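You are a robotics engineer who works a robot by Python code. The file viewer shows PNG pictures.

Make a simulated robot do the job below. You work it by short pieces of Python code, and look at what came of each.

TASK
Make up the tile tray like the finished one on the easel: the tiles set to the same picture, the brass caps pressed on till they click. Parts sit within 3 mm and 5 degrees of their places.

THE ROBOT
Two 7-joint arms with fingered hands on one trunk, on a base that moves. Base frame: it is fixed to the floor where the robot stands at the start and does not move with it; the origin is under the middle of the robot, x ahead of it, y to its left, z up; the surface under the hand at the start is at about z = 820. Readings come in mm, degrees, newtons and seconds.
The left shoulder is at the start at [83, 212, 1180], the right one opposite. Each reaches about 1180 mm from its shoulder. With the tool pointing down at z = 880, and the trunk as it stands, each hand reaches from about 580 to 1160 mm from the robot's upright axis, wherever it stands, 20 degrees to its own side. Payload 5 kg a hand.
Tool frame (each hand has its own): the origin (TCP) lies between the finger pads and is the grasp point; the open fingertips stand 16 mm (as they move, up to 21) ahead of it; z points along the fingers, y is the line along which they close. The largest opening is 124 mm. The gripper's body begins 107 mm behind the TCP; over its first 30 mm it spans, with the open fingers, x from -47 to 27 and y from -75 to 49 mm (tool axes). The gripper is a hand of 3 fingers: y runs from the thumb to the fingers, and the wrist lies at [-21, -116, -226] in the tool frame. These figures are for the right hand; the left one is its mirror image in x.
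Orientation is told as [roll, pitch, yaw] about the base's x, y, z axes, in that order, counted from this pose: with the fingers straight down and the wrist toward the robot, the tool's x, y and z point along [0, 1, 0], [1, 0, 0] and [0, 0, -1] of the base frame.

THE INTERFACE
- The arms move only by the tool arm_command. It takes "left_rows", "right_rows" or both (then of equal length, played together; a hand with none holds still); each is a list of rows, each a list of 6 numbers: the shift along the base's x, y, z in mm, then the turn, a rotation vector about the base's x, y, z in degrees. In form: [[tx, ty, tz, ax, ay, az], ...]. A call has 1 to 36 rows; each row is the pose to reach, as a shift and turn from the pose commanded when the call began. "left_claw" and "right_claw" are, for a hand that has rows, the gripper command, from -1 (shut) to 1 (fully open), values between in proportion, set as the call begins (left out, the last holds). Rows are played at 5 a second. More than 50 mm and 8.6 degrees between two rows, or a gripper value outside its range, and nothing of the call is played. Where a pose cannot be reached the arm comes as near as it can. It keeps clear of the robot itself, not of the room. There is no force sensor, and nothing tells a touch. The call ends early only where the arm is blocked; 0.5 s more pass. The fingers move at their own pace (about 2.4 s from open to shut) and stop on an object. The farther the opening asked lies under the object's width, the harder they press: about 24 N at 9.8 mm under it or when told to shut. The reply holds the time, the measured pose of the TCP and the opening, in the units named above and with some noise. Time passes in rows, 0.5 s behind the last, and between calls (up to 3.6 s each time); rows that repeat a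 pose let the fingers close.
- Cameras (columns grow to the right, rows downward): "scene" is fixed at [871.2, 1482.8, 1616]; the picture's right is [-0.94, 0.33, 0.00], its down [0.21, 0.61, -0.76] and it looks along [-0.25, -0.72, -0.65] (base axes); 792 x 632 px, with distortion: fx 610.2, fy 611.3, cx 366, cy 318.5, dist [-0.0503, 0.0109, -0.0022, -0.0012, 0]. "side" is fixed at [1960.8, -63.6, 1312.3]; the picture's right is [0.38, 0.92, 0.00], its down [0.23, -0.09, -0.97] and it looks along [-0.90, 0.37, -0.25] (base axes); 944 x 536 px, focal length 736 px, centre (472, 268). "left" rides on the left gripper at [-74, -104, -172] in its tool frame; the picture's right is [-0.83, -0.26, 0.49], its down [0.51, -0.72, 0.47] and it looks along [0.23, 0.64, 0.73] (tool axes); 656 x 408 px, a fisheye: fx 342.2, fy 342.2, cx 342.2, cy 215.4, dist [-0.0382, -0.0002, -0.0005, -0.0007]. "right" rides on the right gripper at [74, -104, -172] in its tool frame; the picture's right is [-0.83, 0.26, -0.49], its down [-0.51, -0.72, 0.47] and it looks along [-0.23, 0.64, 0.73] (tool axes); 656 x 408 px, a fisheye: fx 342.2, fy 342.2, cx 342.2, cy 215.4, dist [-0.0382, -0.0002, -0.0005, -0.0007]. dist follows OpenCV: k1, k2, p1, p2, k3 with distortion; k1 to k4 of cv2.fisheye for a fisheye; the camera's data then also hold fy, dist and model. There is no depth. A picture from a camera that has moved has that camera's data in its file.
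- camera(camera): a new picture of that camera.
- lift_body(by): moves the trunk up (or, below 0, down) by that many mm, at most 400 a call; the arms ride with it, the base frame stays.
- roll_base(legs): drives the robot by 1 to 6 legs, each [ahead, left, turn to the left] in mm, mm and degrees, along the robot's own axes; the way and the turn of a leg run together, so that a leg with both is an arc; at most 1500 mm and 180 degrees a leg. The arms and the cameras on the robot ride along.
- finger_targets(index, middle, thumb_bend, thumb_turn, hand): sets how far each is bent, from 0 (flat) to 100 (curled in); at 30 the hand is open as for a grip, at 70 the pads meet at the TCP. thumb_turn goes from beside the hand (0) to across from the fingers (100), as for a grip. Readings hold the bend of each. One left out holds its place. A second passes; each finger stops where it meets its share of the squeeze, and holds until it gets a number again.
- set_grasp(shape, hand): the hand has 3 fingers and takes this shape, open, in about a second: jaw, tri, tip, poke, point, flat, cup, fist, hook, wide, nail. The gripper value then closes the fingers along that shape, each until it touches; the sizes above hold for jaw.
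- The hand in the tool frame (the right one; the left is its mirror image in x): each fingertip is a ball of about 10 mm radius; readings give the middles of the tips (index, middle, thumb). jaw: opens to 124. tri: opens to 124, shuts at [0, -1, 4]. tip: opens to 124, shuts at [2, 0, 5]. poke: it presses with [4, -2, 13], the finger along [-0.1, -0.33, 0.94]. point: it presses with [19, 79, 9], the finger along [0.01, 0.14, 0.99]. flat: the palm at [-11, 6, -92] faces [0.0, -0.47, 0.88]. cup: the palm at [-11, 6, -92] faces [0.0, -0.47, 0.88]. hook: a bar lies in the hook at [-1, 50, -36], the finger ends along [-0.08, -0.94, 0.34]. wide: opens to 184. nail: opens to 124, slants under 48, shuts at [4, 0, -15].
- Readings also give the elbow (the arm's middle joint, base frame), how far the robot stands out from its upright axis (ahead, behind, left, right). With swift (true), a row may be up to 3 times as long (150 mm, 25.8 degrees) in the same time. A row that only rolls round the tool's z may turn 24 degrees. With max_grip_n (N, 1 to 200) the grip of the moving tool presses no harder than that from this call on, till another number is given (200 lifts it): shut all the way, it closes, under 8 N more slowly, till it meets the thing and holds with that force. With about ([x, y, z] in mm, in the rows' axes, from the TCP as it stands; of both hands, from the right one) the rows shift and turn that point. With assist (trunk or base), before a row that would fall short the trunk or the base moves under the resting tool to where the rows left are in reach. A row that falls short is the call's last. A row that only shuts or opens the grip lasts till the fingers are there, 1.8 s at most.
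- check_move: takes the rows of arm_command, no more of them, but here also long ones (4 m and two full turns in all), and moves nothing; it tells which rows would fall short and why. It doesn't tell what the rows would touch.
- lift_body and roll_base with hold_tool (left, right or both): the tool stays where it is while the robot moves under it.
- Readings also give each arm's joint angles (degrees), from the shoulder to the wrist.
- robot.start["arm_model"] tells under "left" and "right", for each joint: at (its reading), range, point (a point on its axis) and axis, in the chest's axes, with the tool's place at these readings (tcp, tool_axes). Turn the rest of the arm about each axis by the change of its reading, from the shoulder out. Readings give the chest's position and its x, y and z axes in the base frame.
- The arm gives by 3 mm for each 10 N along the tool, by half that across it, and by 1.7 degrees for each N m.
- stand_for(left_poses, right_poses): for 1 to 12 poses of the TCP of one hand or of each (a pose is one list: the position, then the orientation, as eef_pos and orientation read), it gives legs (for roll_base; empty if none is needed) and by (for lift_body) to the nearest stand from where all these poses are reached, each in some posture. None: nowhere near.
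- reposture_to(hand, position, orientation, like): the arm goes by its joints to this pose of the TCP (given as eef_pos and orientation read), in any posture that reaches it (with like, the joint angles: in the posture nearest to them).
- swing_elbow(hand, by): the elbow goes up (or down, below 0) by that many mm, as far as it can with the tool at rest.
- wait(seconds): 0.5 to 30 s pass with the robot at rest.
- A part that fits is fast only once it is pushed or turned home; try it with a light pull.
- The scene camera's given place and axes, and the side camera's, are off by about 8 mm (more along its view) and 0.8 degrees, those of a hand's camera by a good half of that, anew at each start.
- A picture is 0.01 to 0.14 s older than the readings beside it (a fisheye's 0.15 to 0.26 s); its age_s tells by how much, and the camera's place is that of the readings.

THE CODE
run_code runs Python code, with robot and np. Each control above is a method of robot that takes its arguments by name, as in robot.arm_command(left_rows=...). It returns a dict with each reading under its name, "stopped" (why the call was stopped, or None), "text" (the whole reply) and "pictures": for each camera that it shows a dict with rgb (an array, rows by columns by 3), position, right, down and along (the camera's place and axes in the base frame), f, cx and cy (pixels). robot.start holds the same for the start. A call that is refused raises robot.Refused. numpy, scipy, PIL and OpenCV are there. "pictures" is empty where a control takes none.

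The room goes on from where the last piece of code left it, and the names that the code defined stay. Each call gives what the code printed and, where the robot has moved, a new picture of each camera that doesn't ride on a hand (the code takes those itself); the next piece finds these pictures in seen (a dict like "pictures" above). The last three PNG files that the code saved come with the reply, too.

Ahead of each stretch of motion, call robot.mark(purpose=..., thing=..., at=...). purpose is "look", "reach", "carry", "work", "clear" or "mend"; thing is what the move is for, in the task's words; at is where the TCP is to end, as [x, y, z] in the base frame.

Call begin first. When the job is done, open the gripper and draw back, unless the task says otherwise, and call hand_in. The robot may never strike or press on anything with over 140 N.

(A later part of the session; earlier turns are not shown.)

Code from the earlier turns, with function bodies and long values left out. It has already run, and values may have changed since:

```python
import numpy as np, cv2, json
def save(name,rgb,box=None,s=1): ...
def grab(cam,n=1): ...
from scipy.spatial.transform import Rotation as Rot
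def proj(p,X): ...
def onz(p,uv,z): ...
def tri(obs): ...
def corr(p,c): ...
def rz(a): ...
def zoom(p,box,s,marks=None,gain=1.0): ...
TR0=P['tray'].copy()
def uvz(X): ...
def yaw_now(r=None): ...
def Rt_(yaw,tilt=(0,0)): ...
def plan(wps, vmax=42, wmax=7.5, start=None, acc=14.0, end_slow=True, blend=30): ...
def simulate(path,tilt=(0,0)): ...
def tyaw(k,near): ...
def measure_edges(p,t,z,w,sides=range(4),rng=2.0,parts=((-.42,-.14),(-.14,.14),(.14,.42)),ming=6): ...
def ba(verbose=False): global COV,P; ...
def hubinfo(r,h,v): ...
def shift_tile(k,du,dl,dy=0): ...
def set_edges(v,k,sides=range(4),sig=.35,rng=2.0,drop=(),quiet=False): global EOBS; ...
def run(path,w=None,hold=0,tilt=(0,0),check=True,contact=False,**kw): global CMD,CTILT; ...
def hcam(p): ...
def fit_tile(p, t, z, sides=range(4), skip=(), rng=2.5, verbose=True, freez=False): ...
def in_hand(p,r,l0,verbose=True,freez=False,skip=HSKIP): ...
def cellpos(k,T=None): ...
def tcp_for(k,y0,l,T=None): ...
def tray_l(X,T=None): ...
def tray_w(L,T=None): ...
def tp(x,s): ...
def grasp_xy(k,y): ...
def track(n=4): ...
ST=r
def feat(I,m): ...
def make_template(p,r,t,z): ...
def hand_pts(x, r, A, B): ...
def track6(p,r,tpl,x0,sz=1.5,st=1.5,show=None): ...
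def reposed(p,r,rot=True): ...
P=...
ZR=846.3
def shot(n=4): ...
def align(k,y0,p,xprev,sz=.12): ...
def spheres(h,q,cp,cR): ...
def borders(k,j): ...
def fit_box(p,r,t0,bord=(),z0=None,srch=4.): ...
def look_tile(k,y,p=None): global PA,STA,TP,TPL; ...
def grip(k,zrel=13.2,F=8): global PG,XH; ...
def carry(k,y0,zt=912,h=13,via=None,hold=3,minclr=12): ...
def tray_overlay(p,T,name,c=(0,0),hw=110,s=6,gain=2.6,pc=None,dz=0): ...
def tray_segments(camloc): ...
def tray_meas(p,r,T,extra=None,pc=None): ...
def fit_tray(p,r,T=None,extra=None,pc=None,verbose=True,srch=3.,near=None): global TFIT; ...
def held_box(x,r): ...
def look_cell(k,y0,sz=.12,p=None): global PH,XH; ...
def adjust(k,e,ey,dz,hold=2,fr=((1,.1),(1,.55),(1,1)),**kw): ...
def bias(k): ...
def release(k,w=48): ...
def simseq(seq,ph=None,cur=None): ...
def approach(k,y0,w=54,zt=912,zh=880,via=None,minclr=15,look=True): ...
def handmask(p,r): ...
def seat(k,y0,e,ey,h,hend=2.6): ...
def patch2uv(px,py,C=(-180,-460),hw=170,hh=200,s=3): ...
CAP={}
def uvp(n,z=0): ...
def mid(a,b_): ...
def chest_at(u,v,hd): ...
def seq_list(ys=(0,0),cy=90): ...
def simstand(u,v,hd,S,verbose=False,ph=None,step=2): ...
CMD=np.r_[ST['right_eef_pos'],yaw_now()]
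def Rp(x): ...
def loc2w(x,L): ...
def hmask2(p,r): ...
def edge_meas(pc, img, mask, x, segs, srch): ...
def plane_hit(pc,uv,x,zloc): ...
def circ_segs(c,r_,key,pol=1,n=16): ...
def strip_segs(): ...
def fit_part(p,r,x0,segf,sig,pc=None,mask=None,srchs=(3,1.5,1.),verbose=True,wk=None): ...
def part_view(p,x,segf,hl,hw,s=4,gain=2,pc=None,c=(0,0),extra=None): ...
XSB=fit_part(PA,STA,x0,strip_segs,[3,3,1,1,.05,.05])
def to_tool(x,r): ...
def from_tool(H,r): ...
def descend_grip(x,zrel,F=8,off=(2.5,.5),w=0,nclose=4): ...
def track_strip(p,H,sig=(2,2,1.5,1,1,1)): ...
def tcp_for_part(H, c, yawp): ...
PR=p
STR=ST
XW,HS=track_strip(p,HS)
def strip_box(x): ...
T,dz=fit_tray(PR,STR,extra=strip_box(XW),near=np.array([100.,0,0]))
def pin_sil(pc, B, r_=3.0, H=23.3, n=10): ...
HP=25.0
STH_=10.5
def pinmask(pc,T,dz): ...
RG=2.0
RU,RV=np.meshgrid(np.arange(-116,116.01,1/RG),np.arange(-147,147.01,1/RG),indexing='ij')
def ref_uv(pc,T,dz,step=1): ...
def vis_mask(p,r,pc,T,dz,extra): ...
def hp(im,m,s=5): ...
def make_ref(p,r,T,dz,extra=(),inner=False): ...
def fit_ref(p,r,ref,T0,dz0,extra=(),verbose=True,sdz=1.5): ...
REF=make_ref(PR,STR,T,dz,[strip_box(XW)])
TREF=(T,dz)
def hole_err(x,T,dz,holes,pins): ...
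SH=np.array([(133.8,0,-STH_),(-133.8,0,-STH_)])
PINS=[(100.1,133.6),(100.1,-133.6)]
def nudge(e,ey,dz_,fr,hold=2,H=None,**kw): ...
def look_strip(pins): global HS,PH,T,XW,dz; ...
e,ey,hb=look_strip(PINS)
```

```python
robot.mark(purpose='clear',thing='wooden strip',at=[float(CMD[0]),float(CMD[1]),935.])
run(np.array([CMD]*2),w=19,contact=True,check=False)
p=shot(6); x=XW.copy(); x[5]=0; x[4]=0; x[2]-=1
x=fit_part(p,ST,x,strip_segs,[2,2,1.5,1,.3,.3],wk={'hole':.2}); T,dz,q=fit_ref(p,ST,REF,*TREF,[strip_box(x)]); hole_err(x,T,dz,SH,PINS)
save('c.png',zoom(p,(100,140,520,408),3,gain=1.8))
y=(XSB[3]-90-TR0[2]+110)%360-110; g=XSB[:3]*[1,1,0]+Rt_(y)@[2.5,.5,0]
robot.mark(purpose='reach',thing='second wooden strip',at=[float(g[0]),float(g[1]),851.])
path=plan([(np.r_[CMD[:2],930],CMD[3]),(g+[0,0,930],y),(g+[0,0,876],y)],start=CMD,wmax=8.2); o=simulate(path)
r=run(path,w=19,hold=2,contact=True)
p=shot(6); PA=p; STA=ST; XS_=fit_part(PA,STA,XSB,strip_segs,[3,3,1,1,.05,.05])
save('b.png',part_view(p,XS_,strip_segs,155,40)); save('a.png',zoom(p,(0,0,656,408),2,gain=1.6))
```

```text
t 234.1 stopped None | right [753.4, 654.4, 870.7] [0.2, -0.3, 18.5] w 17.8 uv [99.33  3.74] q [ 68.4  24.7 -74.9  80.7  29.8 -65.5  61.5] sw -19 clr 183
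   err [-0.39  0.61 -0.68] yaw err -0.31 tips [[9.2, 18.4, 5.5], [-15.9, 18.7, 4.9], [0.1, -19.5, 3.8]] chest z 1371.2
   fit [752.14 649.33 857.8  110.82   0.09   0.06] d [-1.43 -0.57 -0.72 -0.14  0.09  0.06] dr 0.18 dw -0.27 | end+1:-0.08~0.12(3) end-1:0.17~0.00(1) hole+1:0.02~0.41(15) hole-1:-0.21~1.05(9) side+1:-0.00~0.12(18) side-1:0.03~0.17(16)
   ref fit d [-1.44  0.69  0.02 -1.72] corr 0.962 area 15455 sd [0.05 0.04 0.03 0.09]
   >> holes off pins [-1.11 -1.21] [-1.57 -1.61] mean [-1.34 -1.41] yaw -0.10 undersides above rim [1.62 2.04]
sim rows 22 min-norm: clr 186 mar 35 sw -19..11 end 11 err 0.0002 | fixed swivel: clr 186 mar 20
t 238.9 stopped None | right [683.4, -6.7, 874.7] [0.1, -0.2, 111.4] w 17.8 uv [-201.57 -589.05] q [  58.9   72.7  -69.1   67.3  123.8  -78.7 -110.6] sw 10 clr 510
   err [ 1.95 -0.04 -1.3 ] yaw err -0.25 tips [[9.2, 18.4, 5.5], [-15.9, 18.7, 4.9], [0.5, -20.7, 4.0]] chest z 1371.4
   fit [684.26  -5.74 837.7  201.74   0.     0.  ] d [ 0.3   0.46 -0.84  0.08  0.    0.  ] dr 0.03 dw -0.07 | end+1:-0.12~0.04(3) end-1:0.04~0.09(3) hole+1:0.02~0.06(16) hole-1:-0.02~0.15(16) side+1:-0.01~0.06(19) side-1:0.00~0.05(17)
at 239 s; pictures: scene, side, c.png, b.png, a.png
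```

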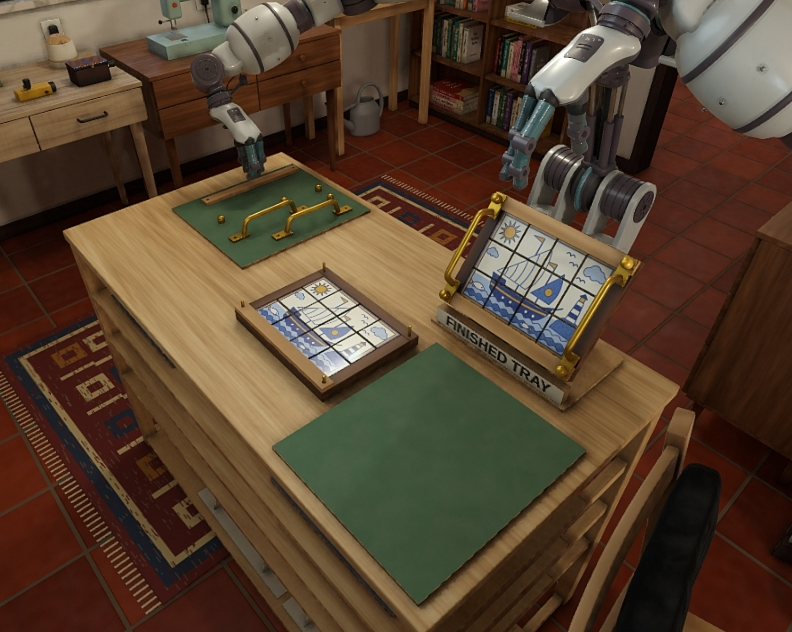

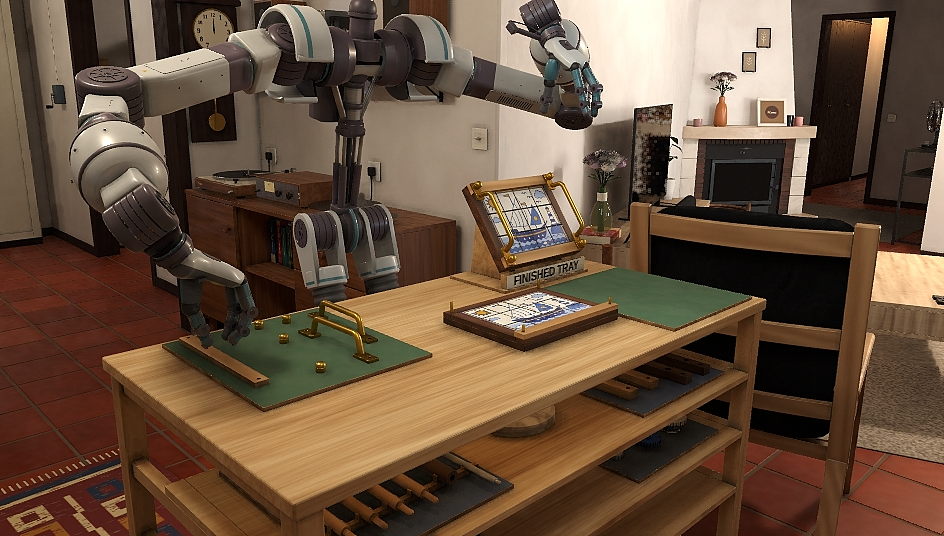

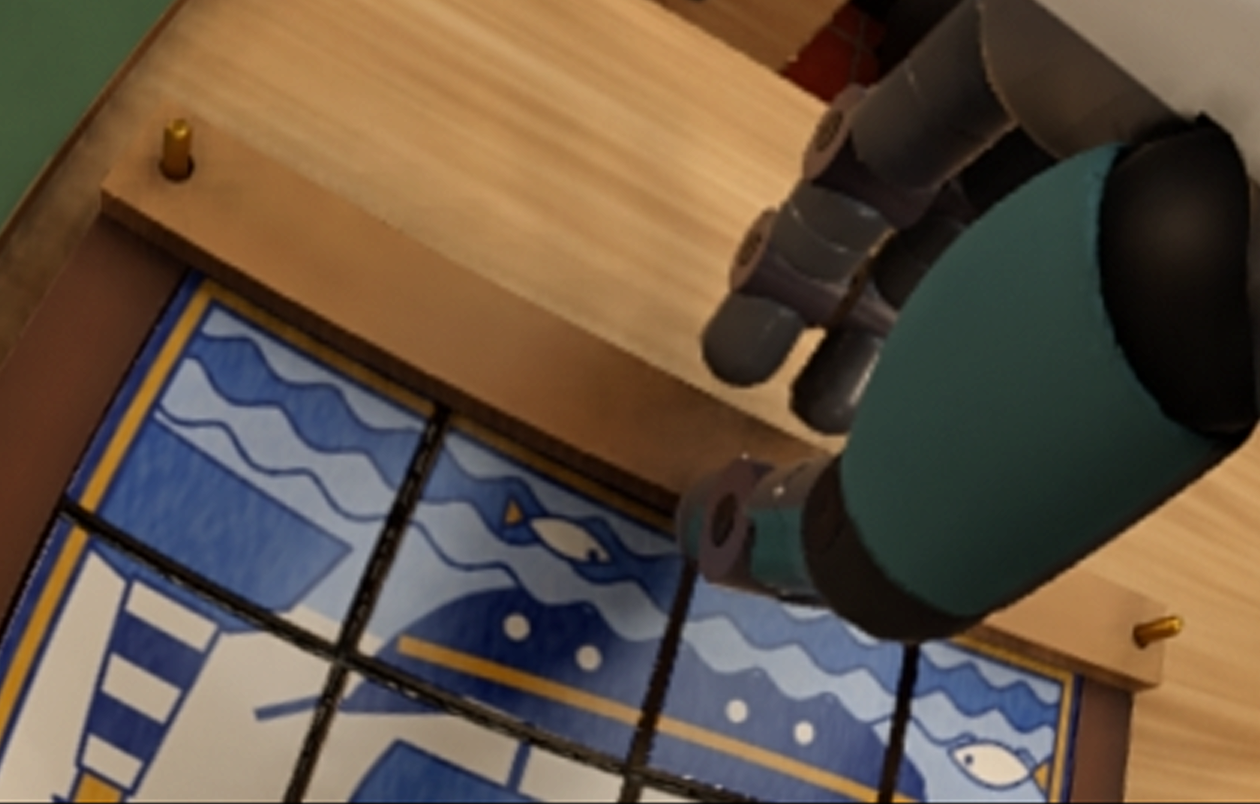

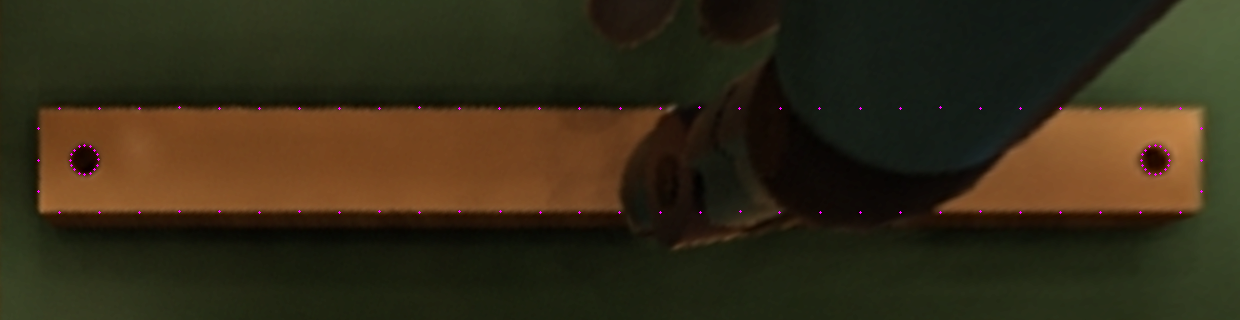

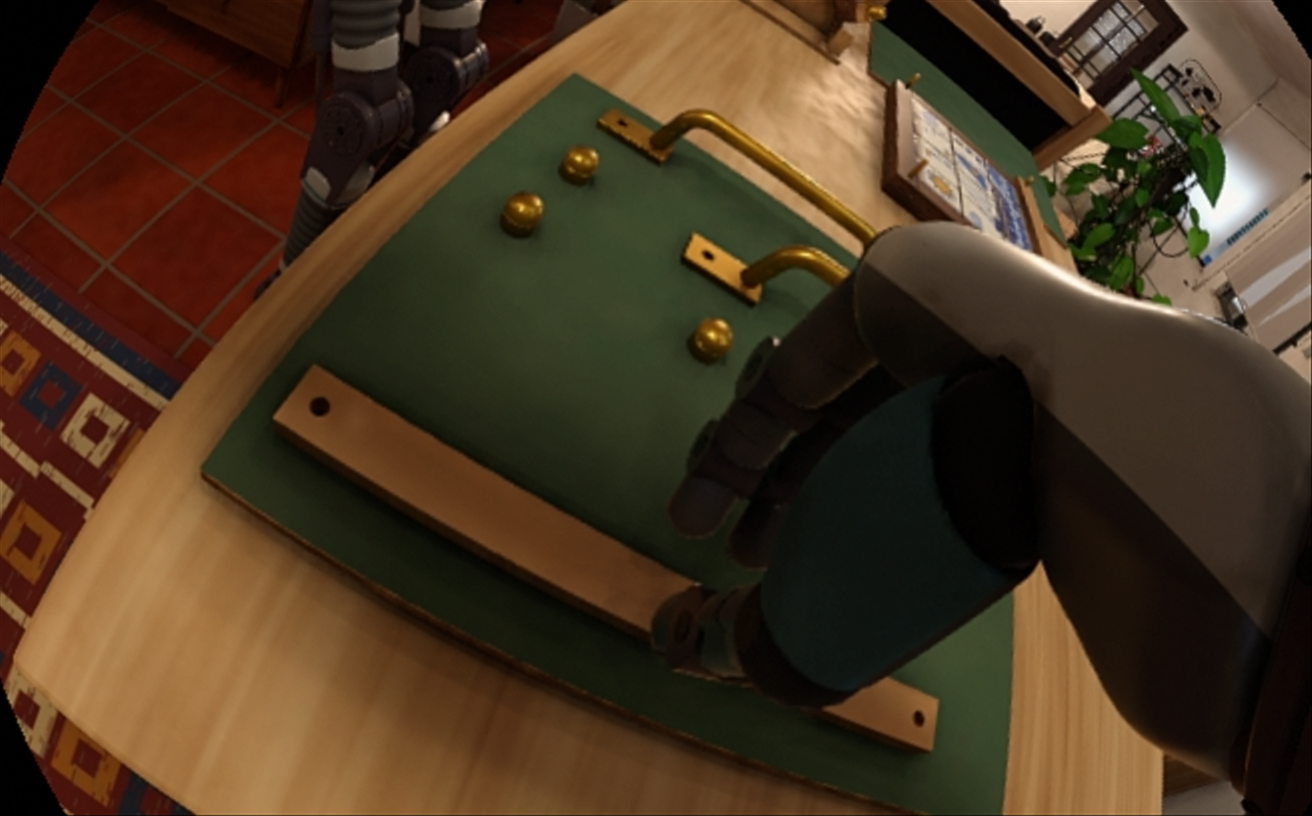

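```python
descend_grip(XS_,12.4)
p=shot(6); PG=p; XG=fit_part(p,ST,XS_,strip_segs,[3,3,1,1,.3,.5]); HS=to_tool(XG,ST); HS0=HS; print(HS[0],ST['right_bend'])
assert 6<ST['right_gripper_width']<13 and 12<HS[0][2]<14.2
c,y=tcp_for_part(HS,tray_w([-100.1,0,914]),P['tray'][2]+90); y-=2; print(c,y)
robot.mark(purpose='carry',thing='second wooden strip',at=[float(c[0]),float(c[1]),870.])
path=plan([(np.r_[CMD[:2],938],CMD[3]),(np.r_[c[:2],938],y),(c,y)],start=CMD,acc=9,wmax=7,vmax=40); o=simulate(path); assert o[:,0].min()>25
r=run(path,hold=3,contact=True)
p=shot(8); PR=p; STR=ST; XW,HS=track_strip(p,(HS[0]+[-.3,-.2,.5],Rot.from_rotvec(np.radians([1.5,.1,-1.8])).as_matrix()@HS[1]))
save('a.png',zoom(p,(0,0,656,408),2,gain=1.6))
```

```text
move [ -1.65   0.5  -24.6    0.34]
t 240.3 stopped None | right [680.9, -4.2, 851.2] [0.1, -0.1, 111.8] w 17.8 uv [-203.02 -585.83] q [  57.3   71.3  -69.    65.5  123.6  -77.9 -112.5] sw 11 clr 508
   err [ 1.09  1.96 -0.2 ] yaw err -0.19 tips [[9.2, 18.4, 5.5], [-15.9, 18.7, 4.9], [0.5, -20.7, 4.0]] chest z 1371.4
t 241.6 stopped None | right [680.6, -5.7, 852.0] [0.1, -0.2, 111.9] w 10.3 uv [-203.83 -587.12] q [  57.3   71.3  -69.    65.6  123.7  -77.9 -112.4] sw 11 clr 508
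   err [0.79 0.46 0.6 ] yaw err -0.09 tips [[9.1, 8.0, 3.7], [-16.1, 14.0, 3.6], [0.2, -16.1, 2.6]] chest z 1371.3
   fit [684.87  -8.18 838.08 201.01  -0.03   0.1 ] d [ 0.61 -2.44  0.39 -0.72 -0.03  0.1 ] dr 0.04 dw -0.08 | end+1:-0.04~0.03(3) end-1:-0.13~0.14(3) hole+1:0.04~0.11(16) hole-1:-0.07~0.14(16) side+1:0.00~0.05(19) side-1:-0.01~0.06(16)
[-3.06 -3.94 13.9 ] [70.0, 68.0, 66.0, 100.0]
[569.46 583.73 927.9 ] -1.0856779220599577
sim rows 23 min-norm: clr 64 mar 23 sw -21..11 end -21 err 0.0003 | fixed swivel: clr 64 mar 23
t 247.0 stopped None | right [569.6, 584.7, 926.7] [0.2, -0.3, 19.5] w 0.1 uv [-97.24   4.09] q [ 59.9  36.3 -71.3 116.   23.5 -84.5  71. ] sw -23 clr 64
   err [ 0.14  0.97 -1.2 ] yaw err -0.28 tips [[8.5, 5.3, 5.2], [-16.5, 3.2, 3.7], [0.0, -8.3, 2.6]] chest z 1371.5
   fit [564.96 576.45 914.81 111.53  -1.67   1.51] d [-1.91 -3.77  2.54  1.11 -1.45  0.02] dr 2.17 dw -0.04 | end-1:0.11~0.00(1) hole+1:0.01~0.27(5) hole-1:-3.29~0.00(1) side+1:-0.06~0.41(14) side-1:-0.24~0.34(8)
   in hand [-6.27 -7.19 11.83] turn [ 1.54  1.54 -2.89]
at 247 s; pictures: scene, side, a.png
```

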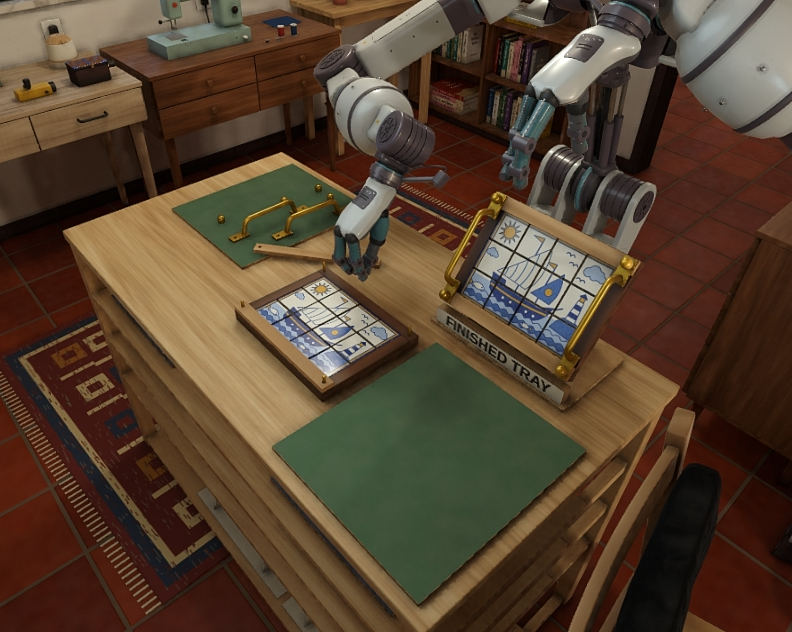

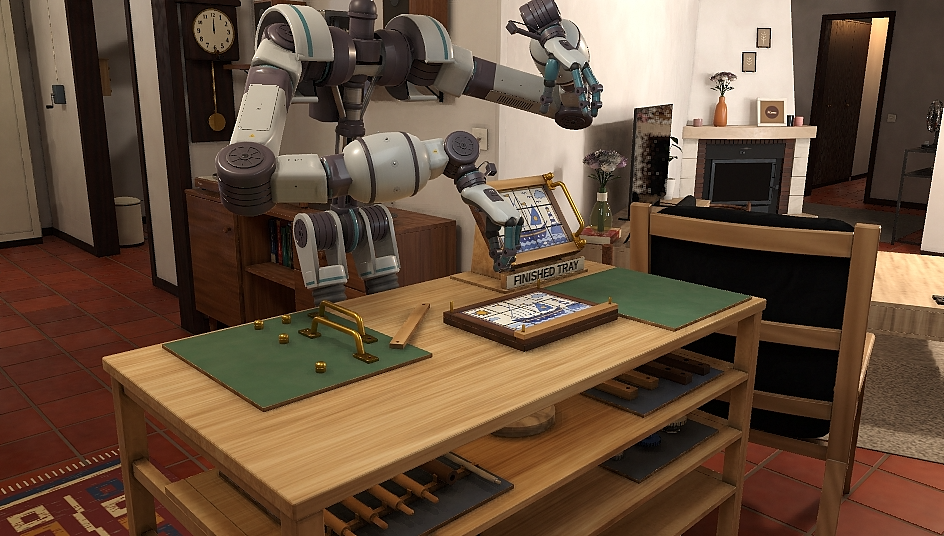

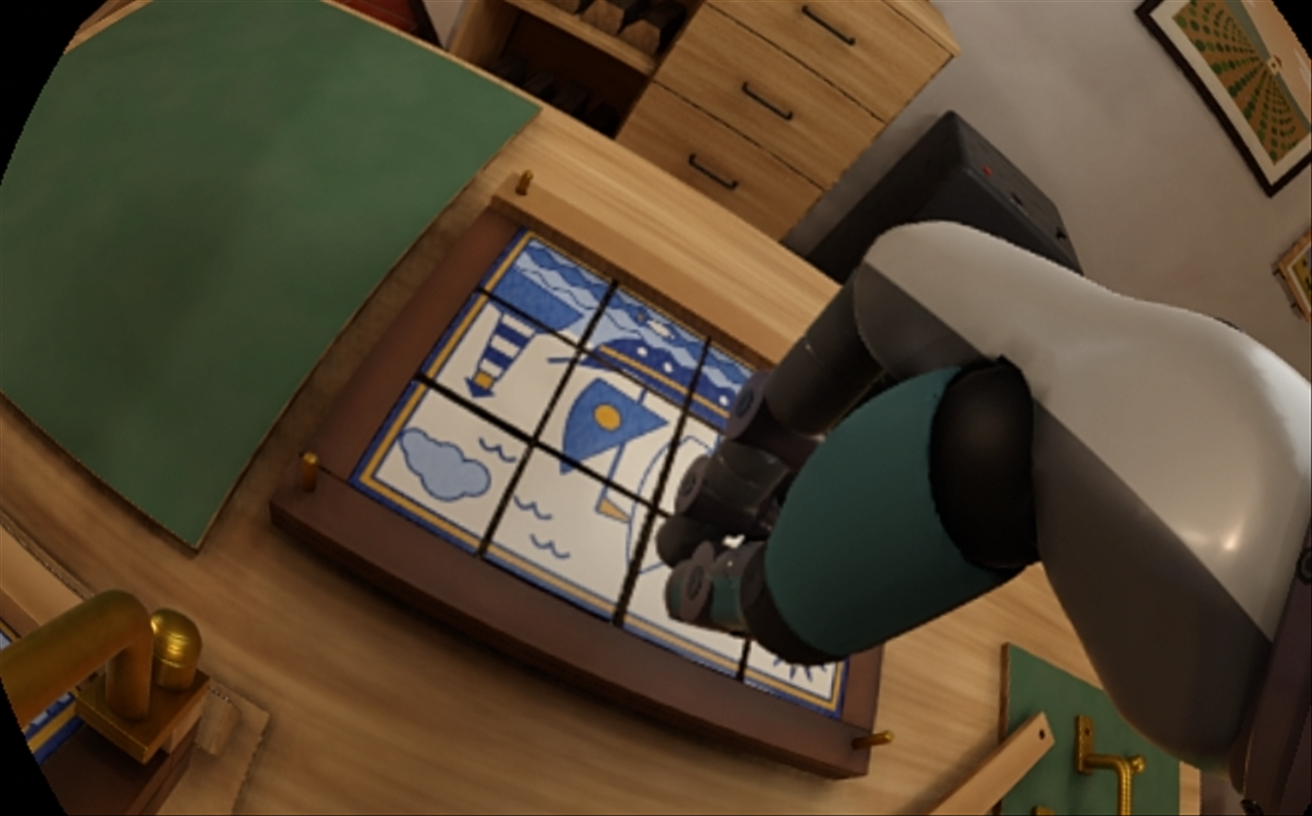

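```python
SC2=grab('scene',8); SD2=grab('side',8); PL2=grab('left',6)
cSC2=corr(SC2,P['c_scene']); cSD2=corr(SD2,P['c_side']); cL2=corr(PL2,P['c_left'])
marks=[np.r_[P[n][:2],834] for n in ('hAn','hAf','hBn','hBf')]+list(CAP.values())+[tray_w([a*100.1,b_*133.6,ZR+24]) for a in (1,-1) for b_ in (1,-1)]
save('a.png',zoom(SD2,(240,275,540,385),4.5,marks=proj(cSD2,np.array(marks)),gain=1.1))
save('b.png',zoom(SC2,(200,170,430,320),5.5,marks=proj(cSC2,np.array(marks)),gain=1.4))
save('c.png',zoom(PR,(0,270,160,408),7,gain=2))
```

```text
at 252 s; pictures: a.png, b.png, c.png
```

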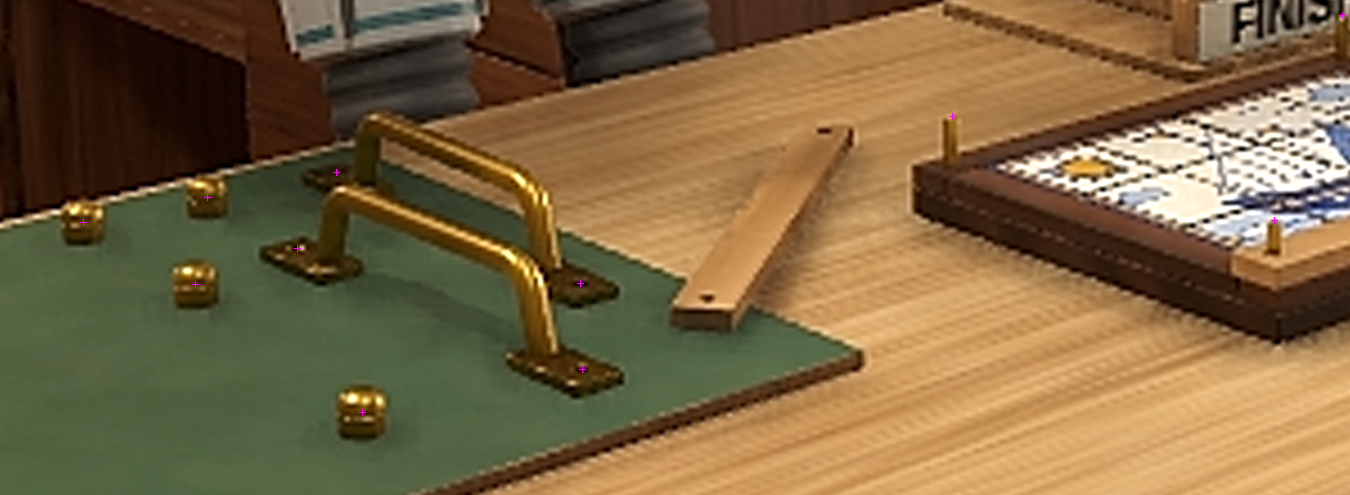

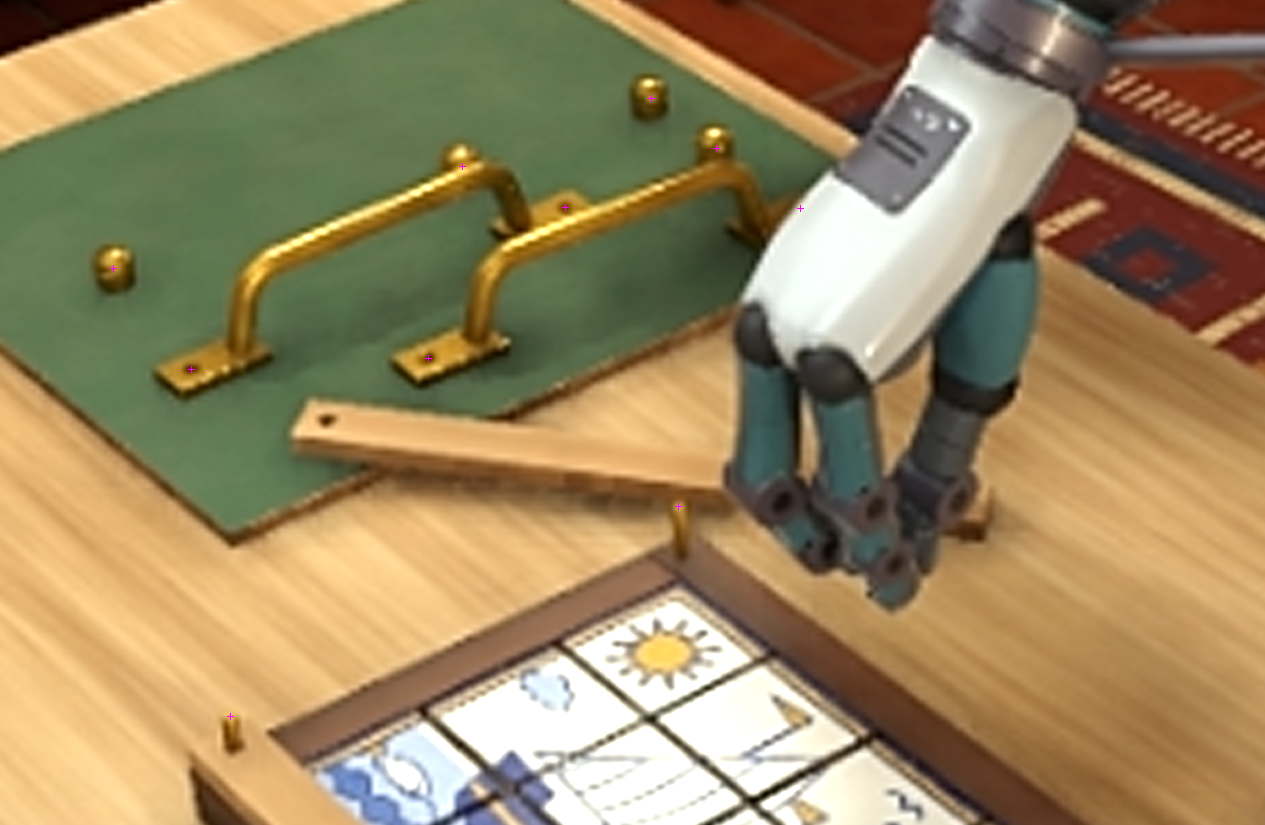

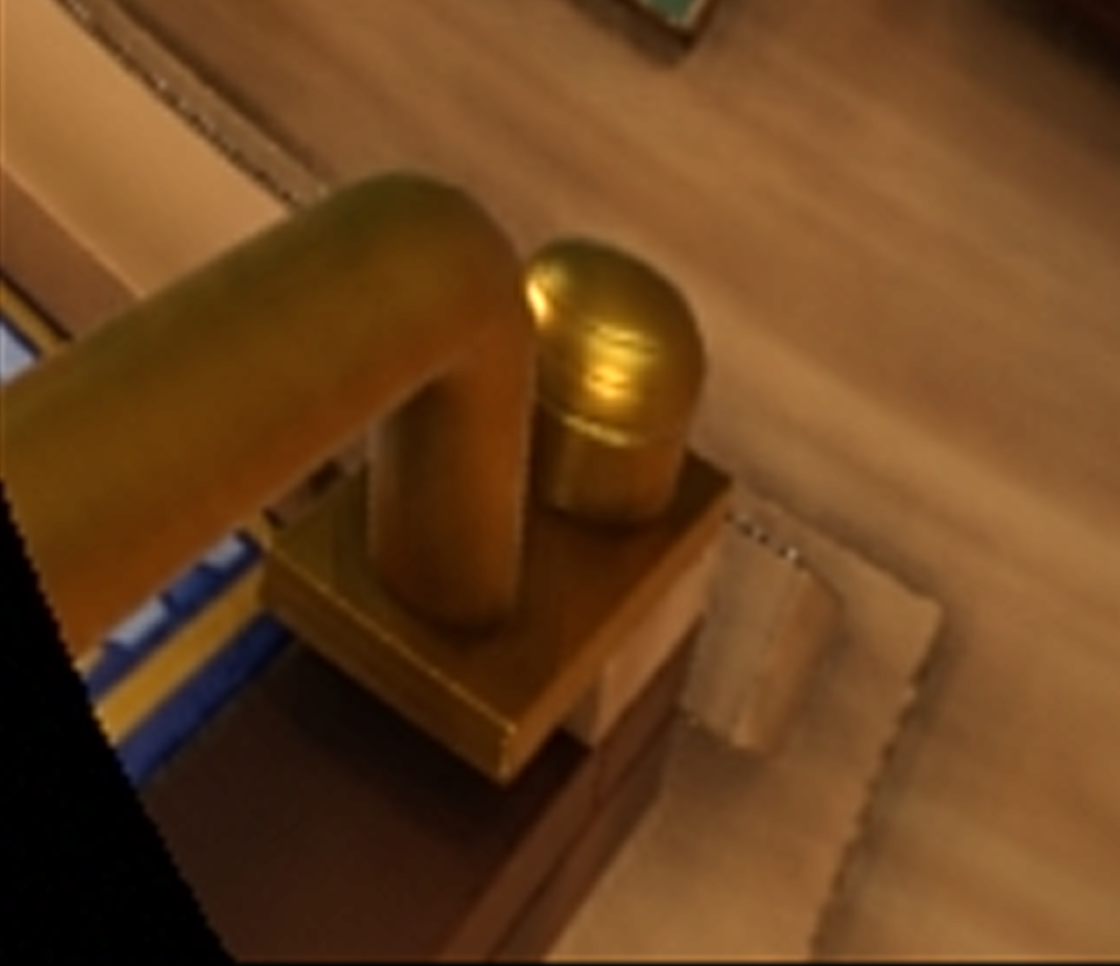

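```python
pcR=hcam(PR)
A_,res_=tri([(cSD2,np.array([397.1,341.2])),(cSC2,np.array([259.5,246.2])),(pcR,np.array([521.,367.]))]); print(A_,uvz(A_),res_)
for z_ in (833.,834,835):
    B_=onz(cSD2,np.array([[423.1,304.1]]),z_)[0]; print(z_,B_,uvz(B_),np.linalg.norm(A_-B_))
save('a.png',zoom(PL2,(560,60,656,200),7,gain=1.3))
B_=onz(cSD2,np.array([[423.1,304.1]]),834)[0]; d_=B_-A_; d_/=np.linalg.norm(d_)
x0=np.r_[A_+d_*133.8,np.degrees(np.arctan2(d_[1],d_[0])),-np.degrees(np.arcsin(d_[2])),0]; print(x0)
XD=fit_part(PR,STR,x0,strip_segs,[3,3,1.5,1.5,.3,1],srchs=(4,2,1.5))
save('b.png',part_view(PR,XD,strip_segs,155,40))
print(uvz(XD[:3]),'hand yaw',(XD[3]-90-TR0[2]+110)%360-110)
```

```text
[724.45 304.16 838.98] [ -52.48 -313.21  838.98] [array([-0.3,  0.1]), array([0.2, 0.1]), array([ 0.2, -0.5])]
833.0 [500.92 431.31 833.  ] [-216.06 -114.77  833.  ] 257.23660695670196
834 [504.01 430.27 834.  ] [-213.54 -116.85  834.  ] 254.01666355837116
835 [507.1  429.23 835.  ] [-211.02 -118.92  835.  ] 250.8017559217216
[608.34 370.58 836.36 150.23   1.12   0.  ]
   fit [606.24 370.64 836.47 150.66   1.2    0.55] d [-2.1   0.06  0.11  0.43  0.08  0.55] dr -0.23 dw 0.03 | end-1:0.21~0.08(3) hole-1:0.03~0.23(16) side+1:0.00~0.03(8) side-1:0.01~0.07(13)
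[-139.25 -208.98  836.47] hand yaw 39.78844402447152
at 252 s; pictures: a.png, b.png
```

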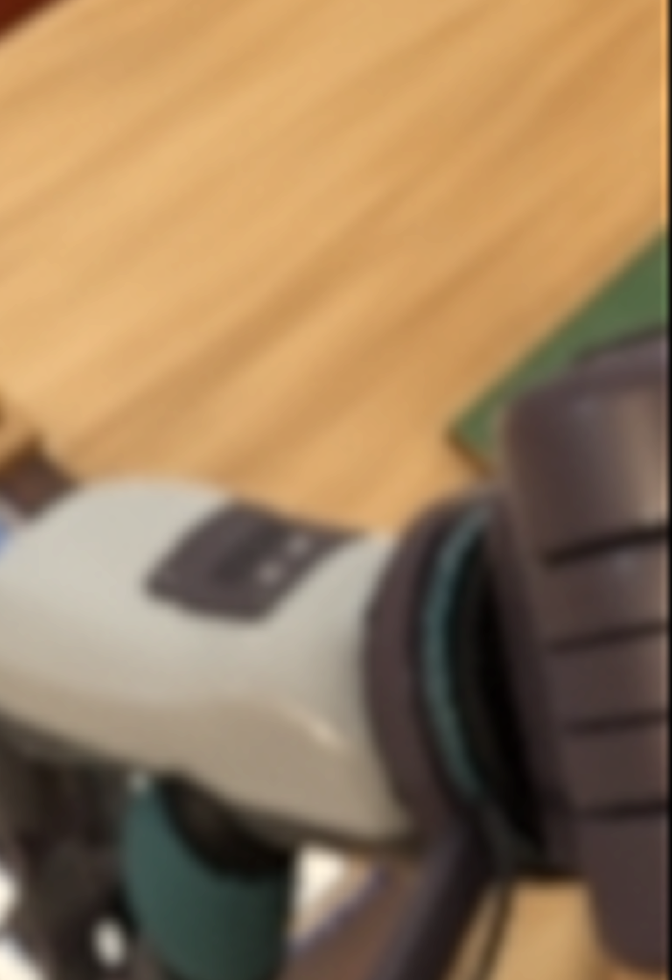

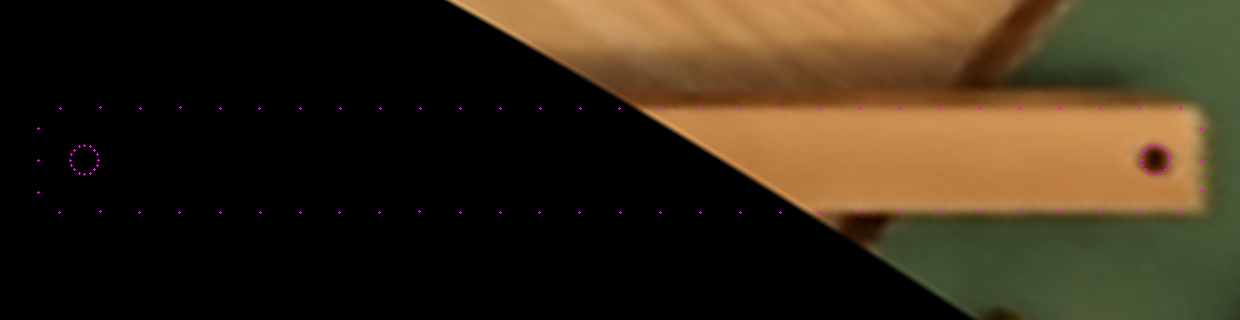

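```python
y=(XD[3]-90-TR0[2]+110)%360-110; g=XD[:3]*[1,1,0]+Rt_(y)@[2.5,1,0]
robot.mark(purpose='mend',thing='second wooden strip',at=[float(g[0]),float(g[1]),840.])
path=plan([(g+[0,0,915],y),(g+[0,0,874],y)],start=CMD,wmax=8.2); o=simulate(path); assert o[:,0].min()>25
r=run(path,w=42,hold=2,contact=True)
p=shot(8); PA2=p; STA2=ST; XS_=fit_part(p,ST,XD,strip_segs,[3,3,2,1,.3,.5])
save('b.png',np.vstack([part_view(p,XS_,strip_segs,155,40,gain=1.3)])); save('a.png',zoom(p,(0,0,656,408),2,gain=1.4))
```

```text
sim rows 10 min-norm: clr 68 mar 25 sw -22..2 end 2 err 0.0003 | fixed swivel: clr 68 mar 25
t 254.5 stopped None | right [603.5, 373.9, 874.4] [0.2, -0.1, 60.6] w 39.4 uv [-140.65 -204.96] q [ 60.6  65.2 -77.3 111.9  60.6 -38.1   9.5] sw 1 clr 282
   err [-1.05  1.16  0.4 ] yaw err -0.06 tips [[8.0, 30.8, 4.7], [-16.1, 31.3, 4.9], [-0.5, -31.7, 3.5]] chest z 1370.6
   fit [607.06 369.55 835.77 151.01   1.87   0.99] d [ 0.82 -1.09 -0.7   0.35  0.67  0.44] dr -0.04 dw -0.16 | end+1:-0.23~0.08(3) end-1:0.05~0.20(3) hole+1:0.02~0.09(16) hole-1:-0.08~0.14(16) side+1:-0.01~0.07(18) side-1:0.01~0.19(19)
at 255 s; pictures: scene, side, b.png, a.png
```

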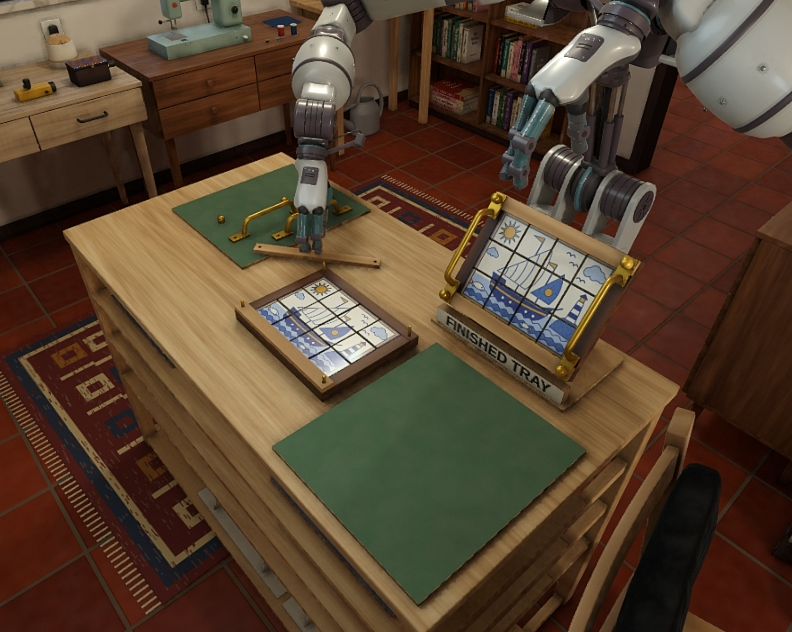

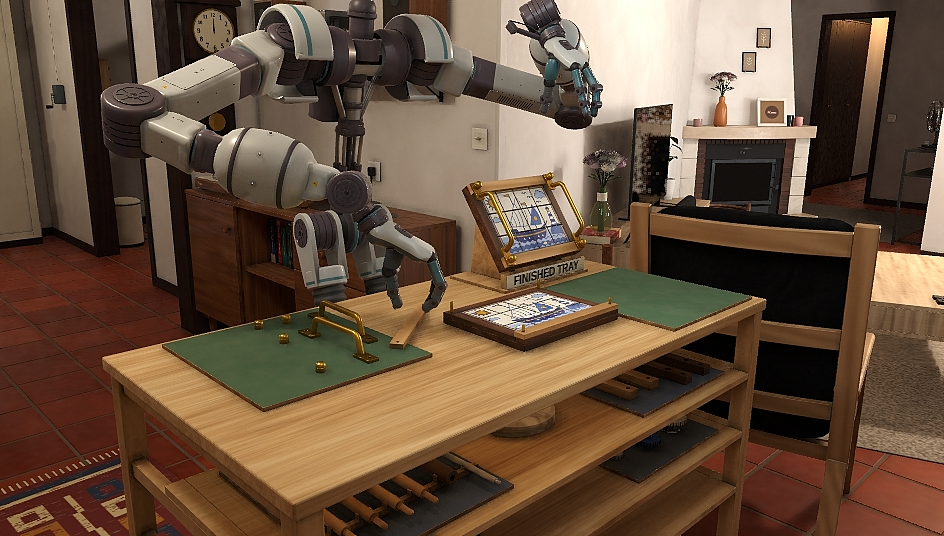

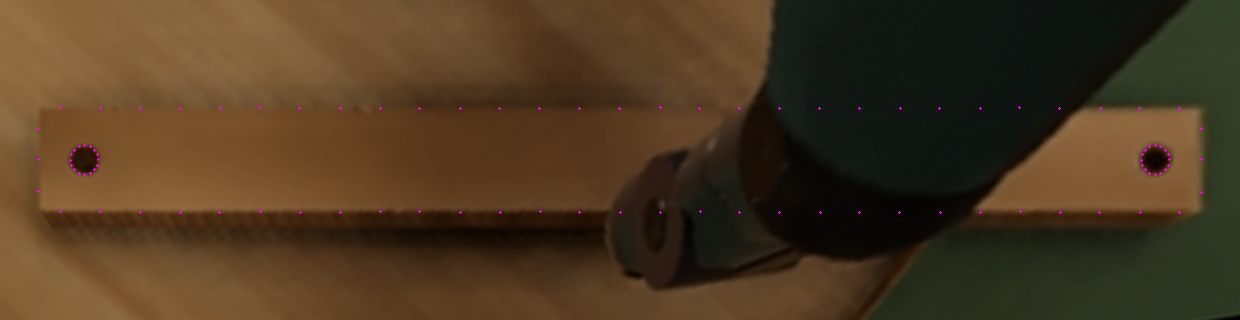

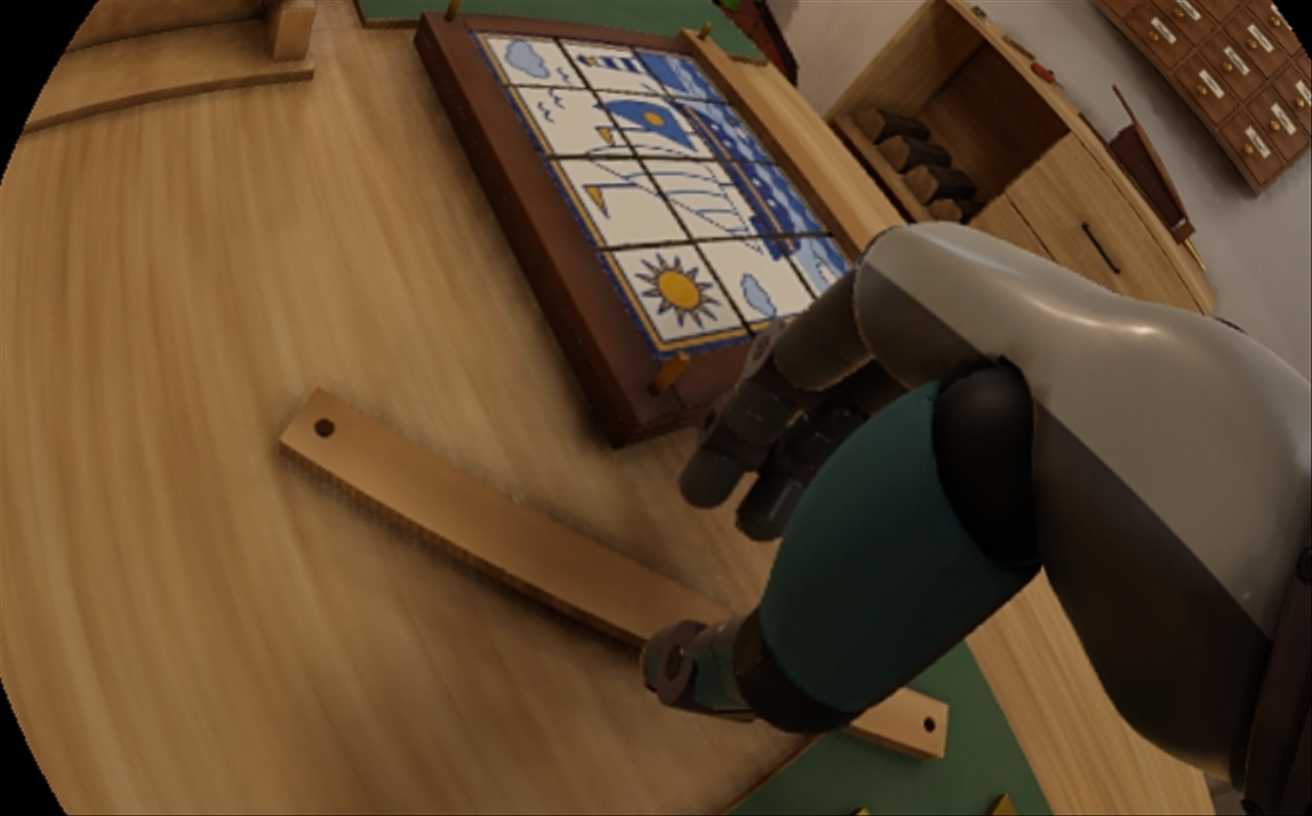

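```python
def tex(p,x,s=4):
    im=part_view(p,x,lambda:[],145,12.5,s=s,gain=1).astype(np.float32); g=np.log(im.mean(2)+5); g=cv2.GaussianBlur(g,(0,0),sigmaX=10,sigmaY=1)-cv2.GaussianBlur(g,(0,0),sigmaX=40,sigmaY=12); return g
XB0=fit_part(PA,STA,XSB,strip_segs,[3,3,1,1,.05,.05],verbose=False)
t0_,t1_=tex(PA,XB0),tex(PA2,XS_); t2_=tex(PG,XG)
save('a.png',np.clip(128+np.vstack([t0_,0*t0_[:10]+1,t2_,0*t0_[:10]+1,t1_])*5000,0,255).astype(np.uint8)[...,None].repeat(3,2))
a_=t0_[15:-15,120:520]
for nm,b_ in (('same',t1_),('flipped',t1_[::-1]),('grip pic',t2_)): print(nm,np.corrcoef(a_.ravel(),b_[15:-15,120:520].ravel())[0,1])
```

```text
same 0.3480628644636326
flipped 0.09117082257337854
grip pic 0.1537742658808116
at 255 s; pictures: a.png
```

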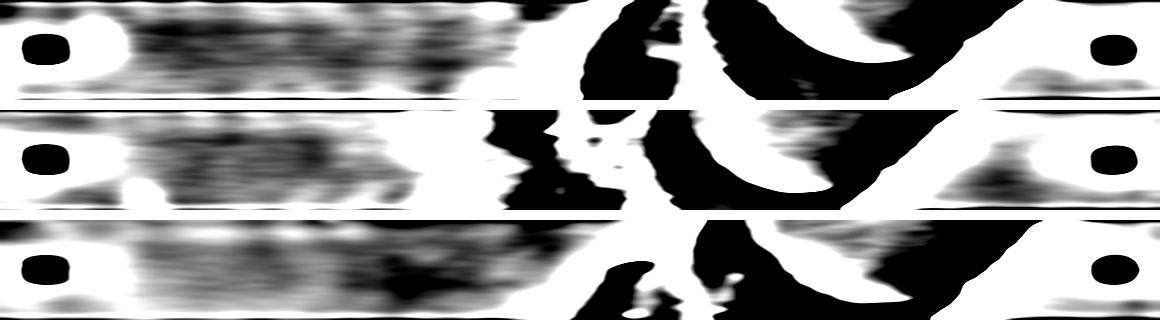

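```python
x=XS_; y=(x[3]-90-TR0[2]+110)%360-110; tl=(-1.8,0)
g=x[:3]+[0,0,1.6]+Rt_(y)@[3,.5,0]; d=np.r_[g-ST['right_eef_pos'],y-yaw_now()]; print('move',d)
run(np.array([CMD+d*[a,a,b_,a] for a,b_ in [(.6,.2),(1,.5),(1,.76),(1,.9),(1,.97),(1,1)]]),contact=True,check=False,tilt=tl)
run(np.array([CMD]*3),w=8,contact=True,check=False,max_grip_n=12,tilt=tl)
p=shot(6); PG=p; XG=fit_part(p,ST,XS_,strip_segs,[3,3,1,1,.3,.5]); HS=to_tool(XG,ST); HS0=HS; print(HS[0],ST['right_bend'])
save('a.png',zoom(p,(260,200,420,380),5,gain=2.5))
```

```text
move [  1.18  -2.45 -37.03   0.41]
t 256.0 stopped None | right [606.6, 370.7, 837.5] [-1.6, -0.1, 61.0] w 39.4 uv [-138.9  -209.05] q [ 57.8  63.6 -77.8 109.4  55.9 -35.7  10. ] sw 2 clr 282
   err [0.86 0.42 0.53] yaw err -0.06 tips [[8.0, 30.8, 4.7], [-16.1, 31.3, 4.9], [-0.5, -31.7, 3.5]] chest z 1370.6
t 257.4 stopped None | right [606.5, 370.7, 837.1] [-1.6, -0.1, 61.0] w 24.9 uv [-138.99 -209.02] q [ 57.7  63.6 -77.8 109.4  55.8 -35.6  10. ] sw 2 clr 281
   err [0.76 0.42 0.13] yaw err -0.06 tips [[9.0, 22.7, 4.9], [-14.1, 21.8, 4.8], [0.4, -20.7, 2.7]] chest z 1370.6
   fit [610.   367.34 838.26 152.29   0.42   1.45] d [ 2.94 -2.21  2.49  1.28 -1.45  0.46] dr 0.08 dw -0.07 | end+1:0.04~0.14(3) end-1:-0.01~0.07(3) hole+1:0.70~0.52(3) hole-1:-0.01~0.22(16) side+1:-0.10~0.73(18) side-1:0.06~0.90(5)
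[-4.72 -1.24 -1.03] [63.0, 62.0, 62.0, 100.0]
at 257 s; pictures: scene, side, a.png
```

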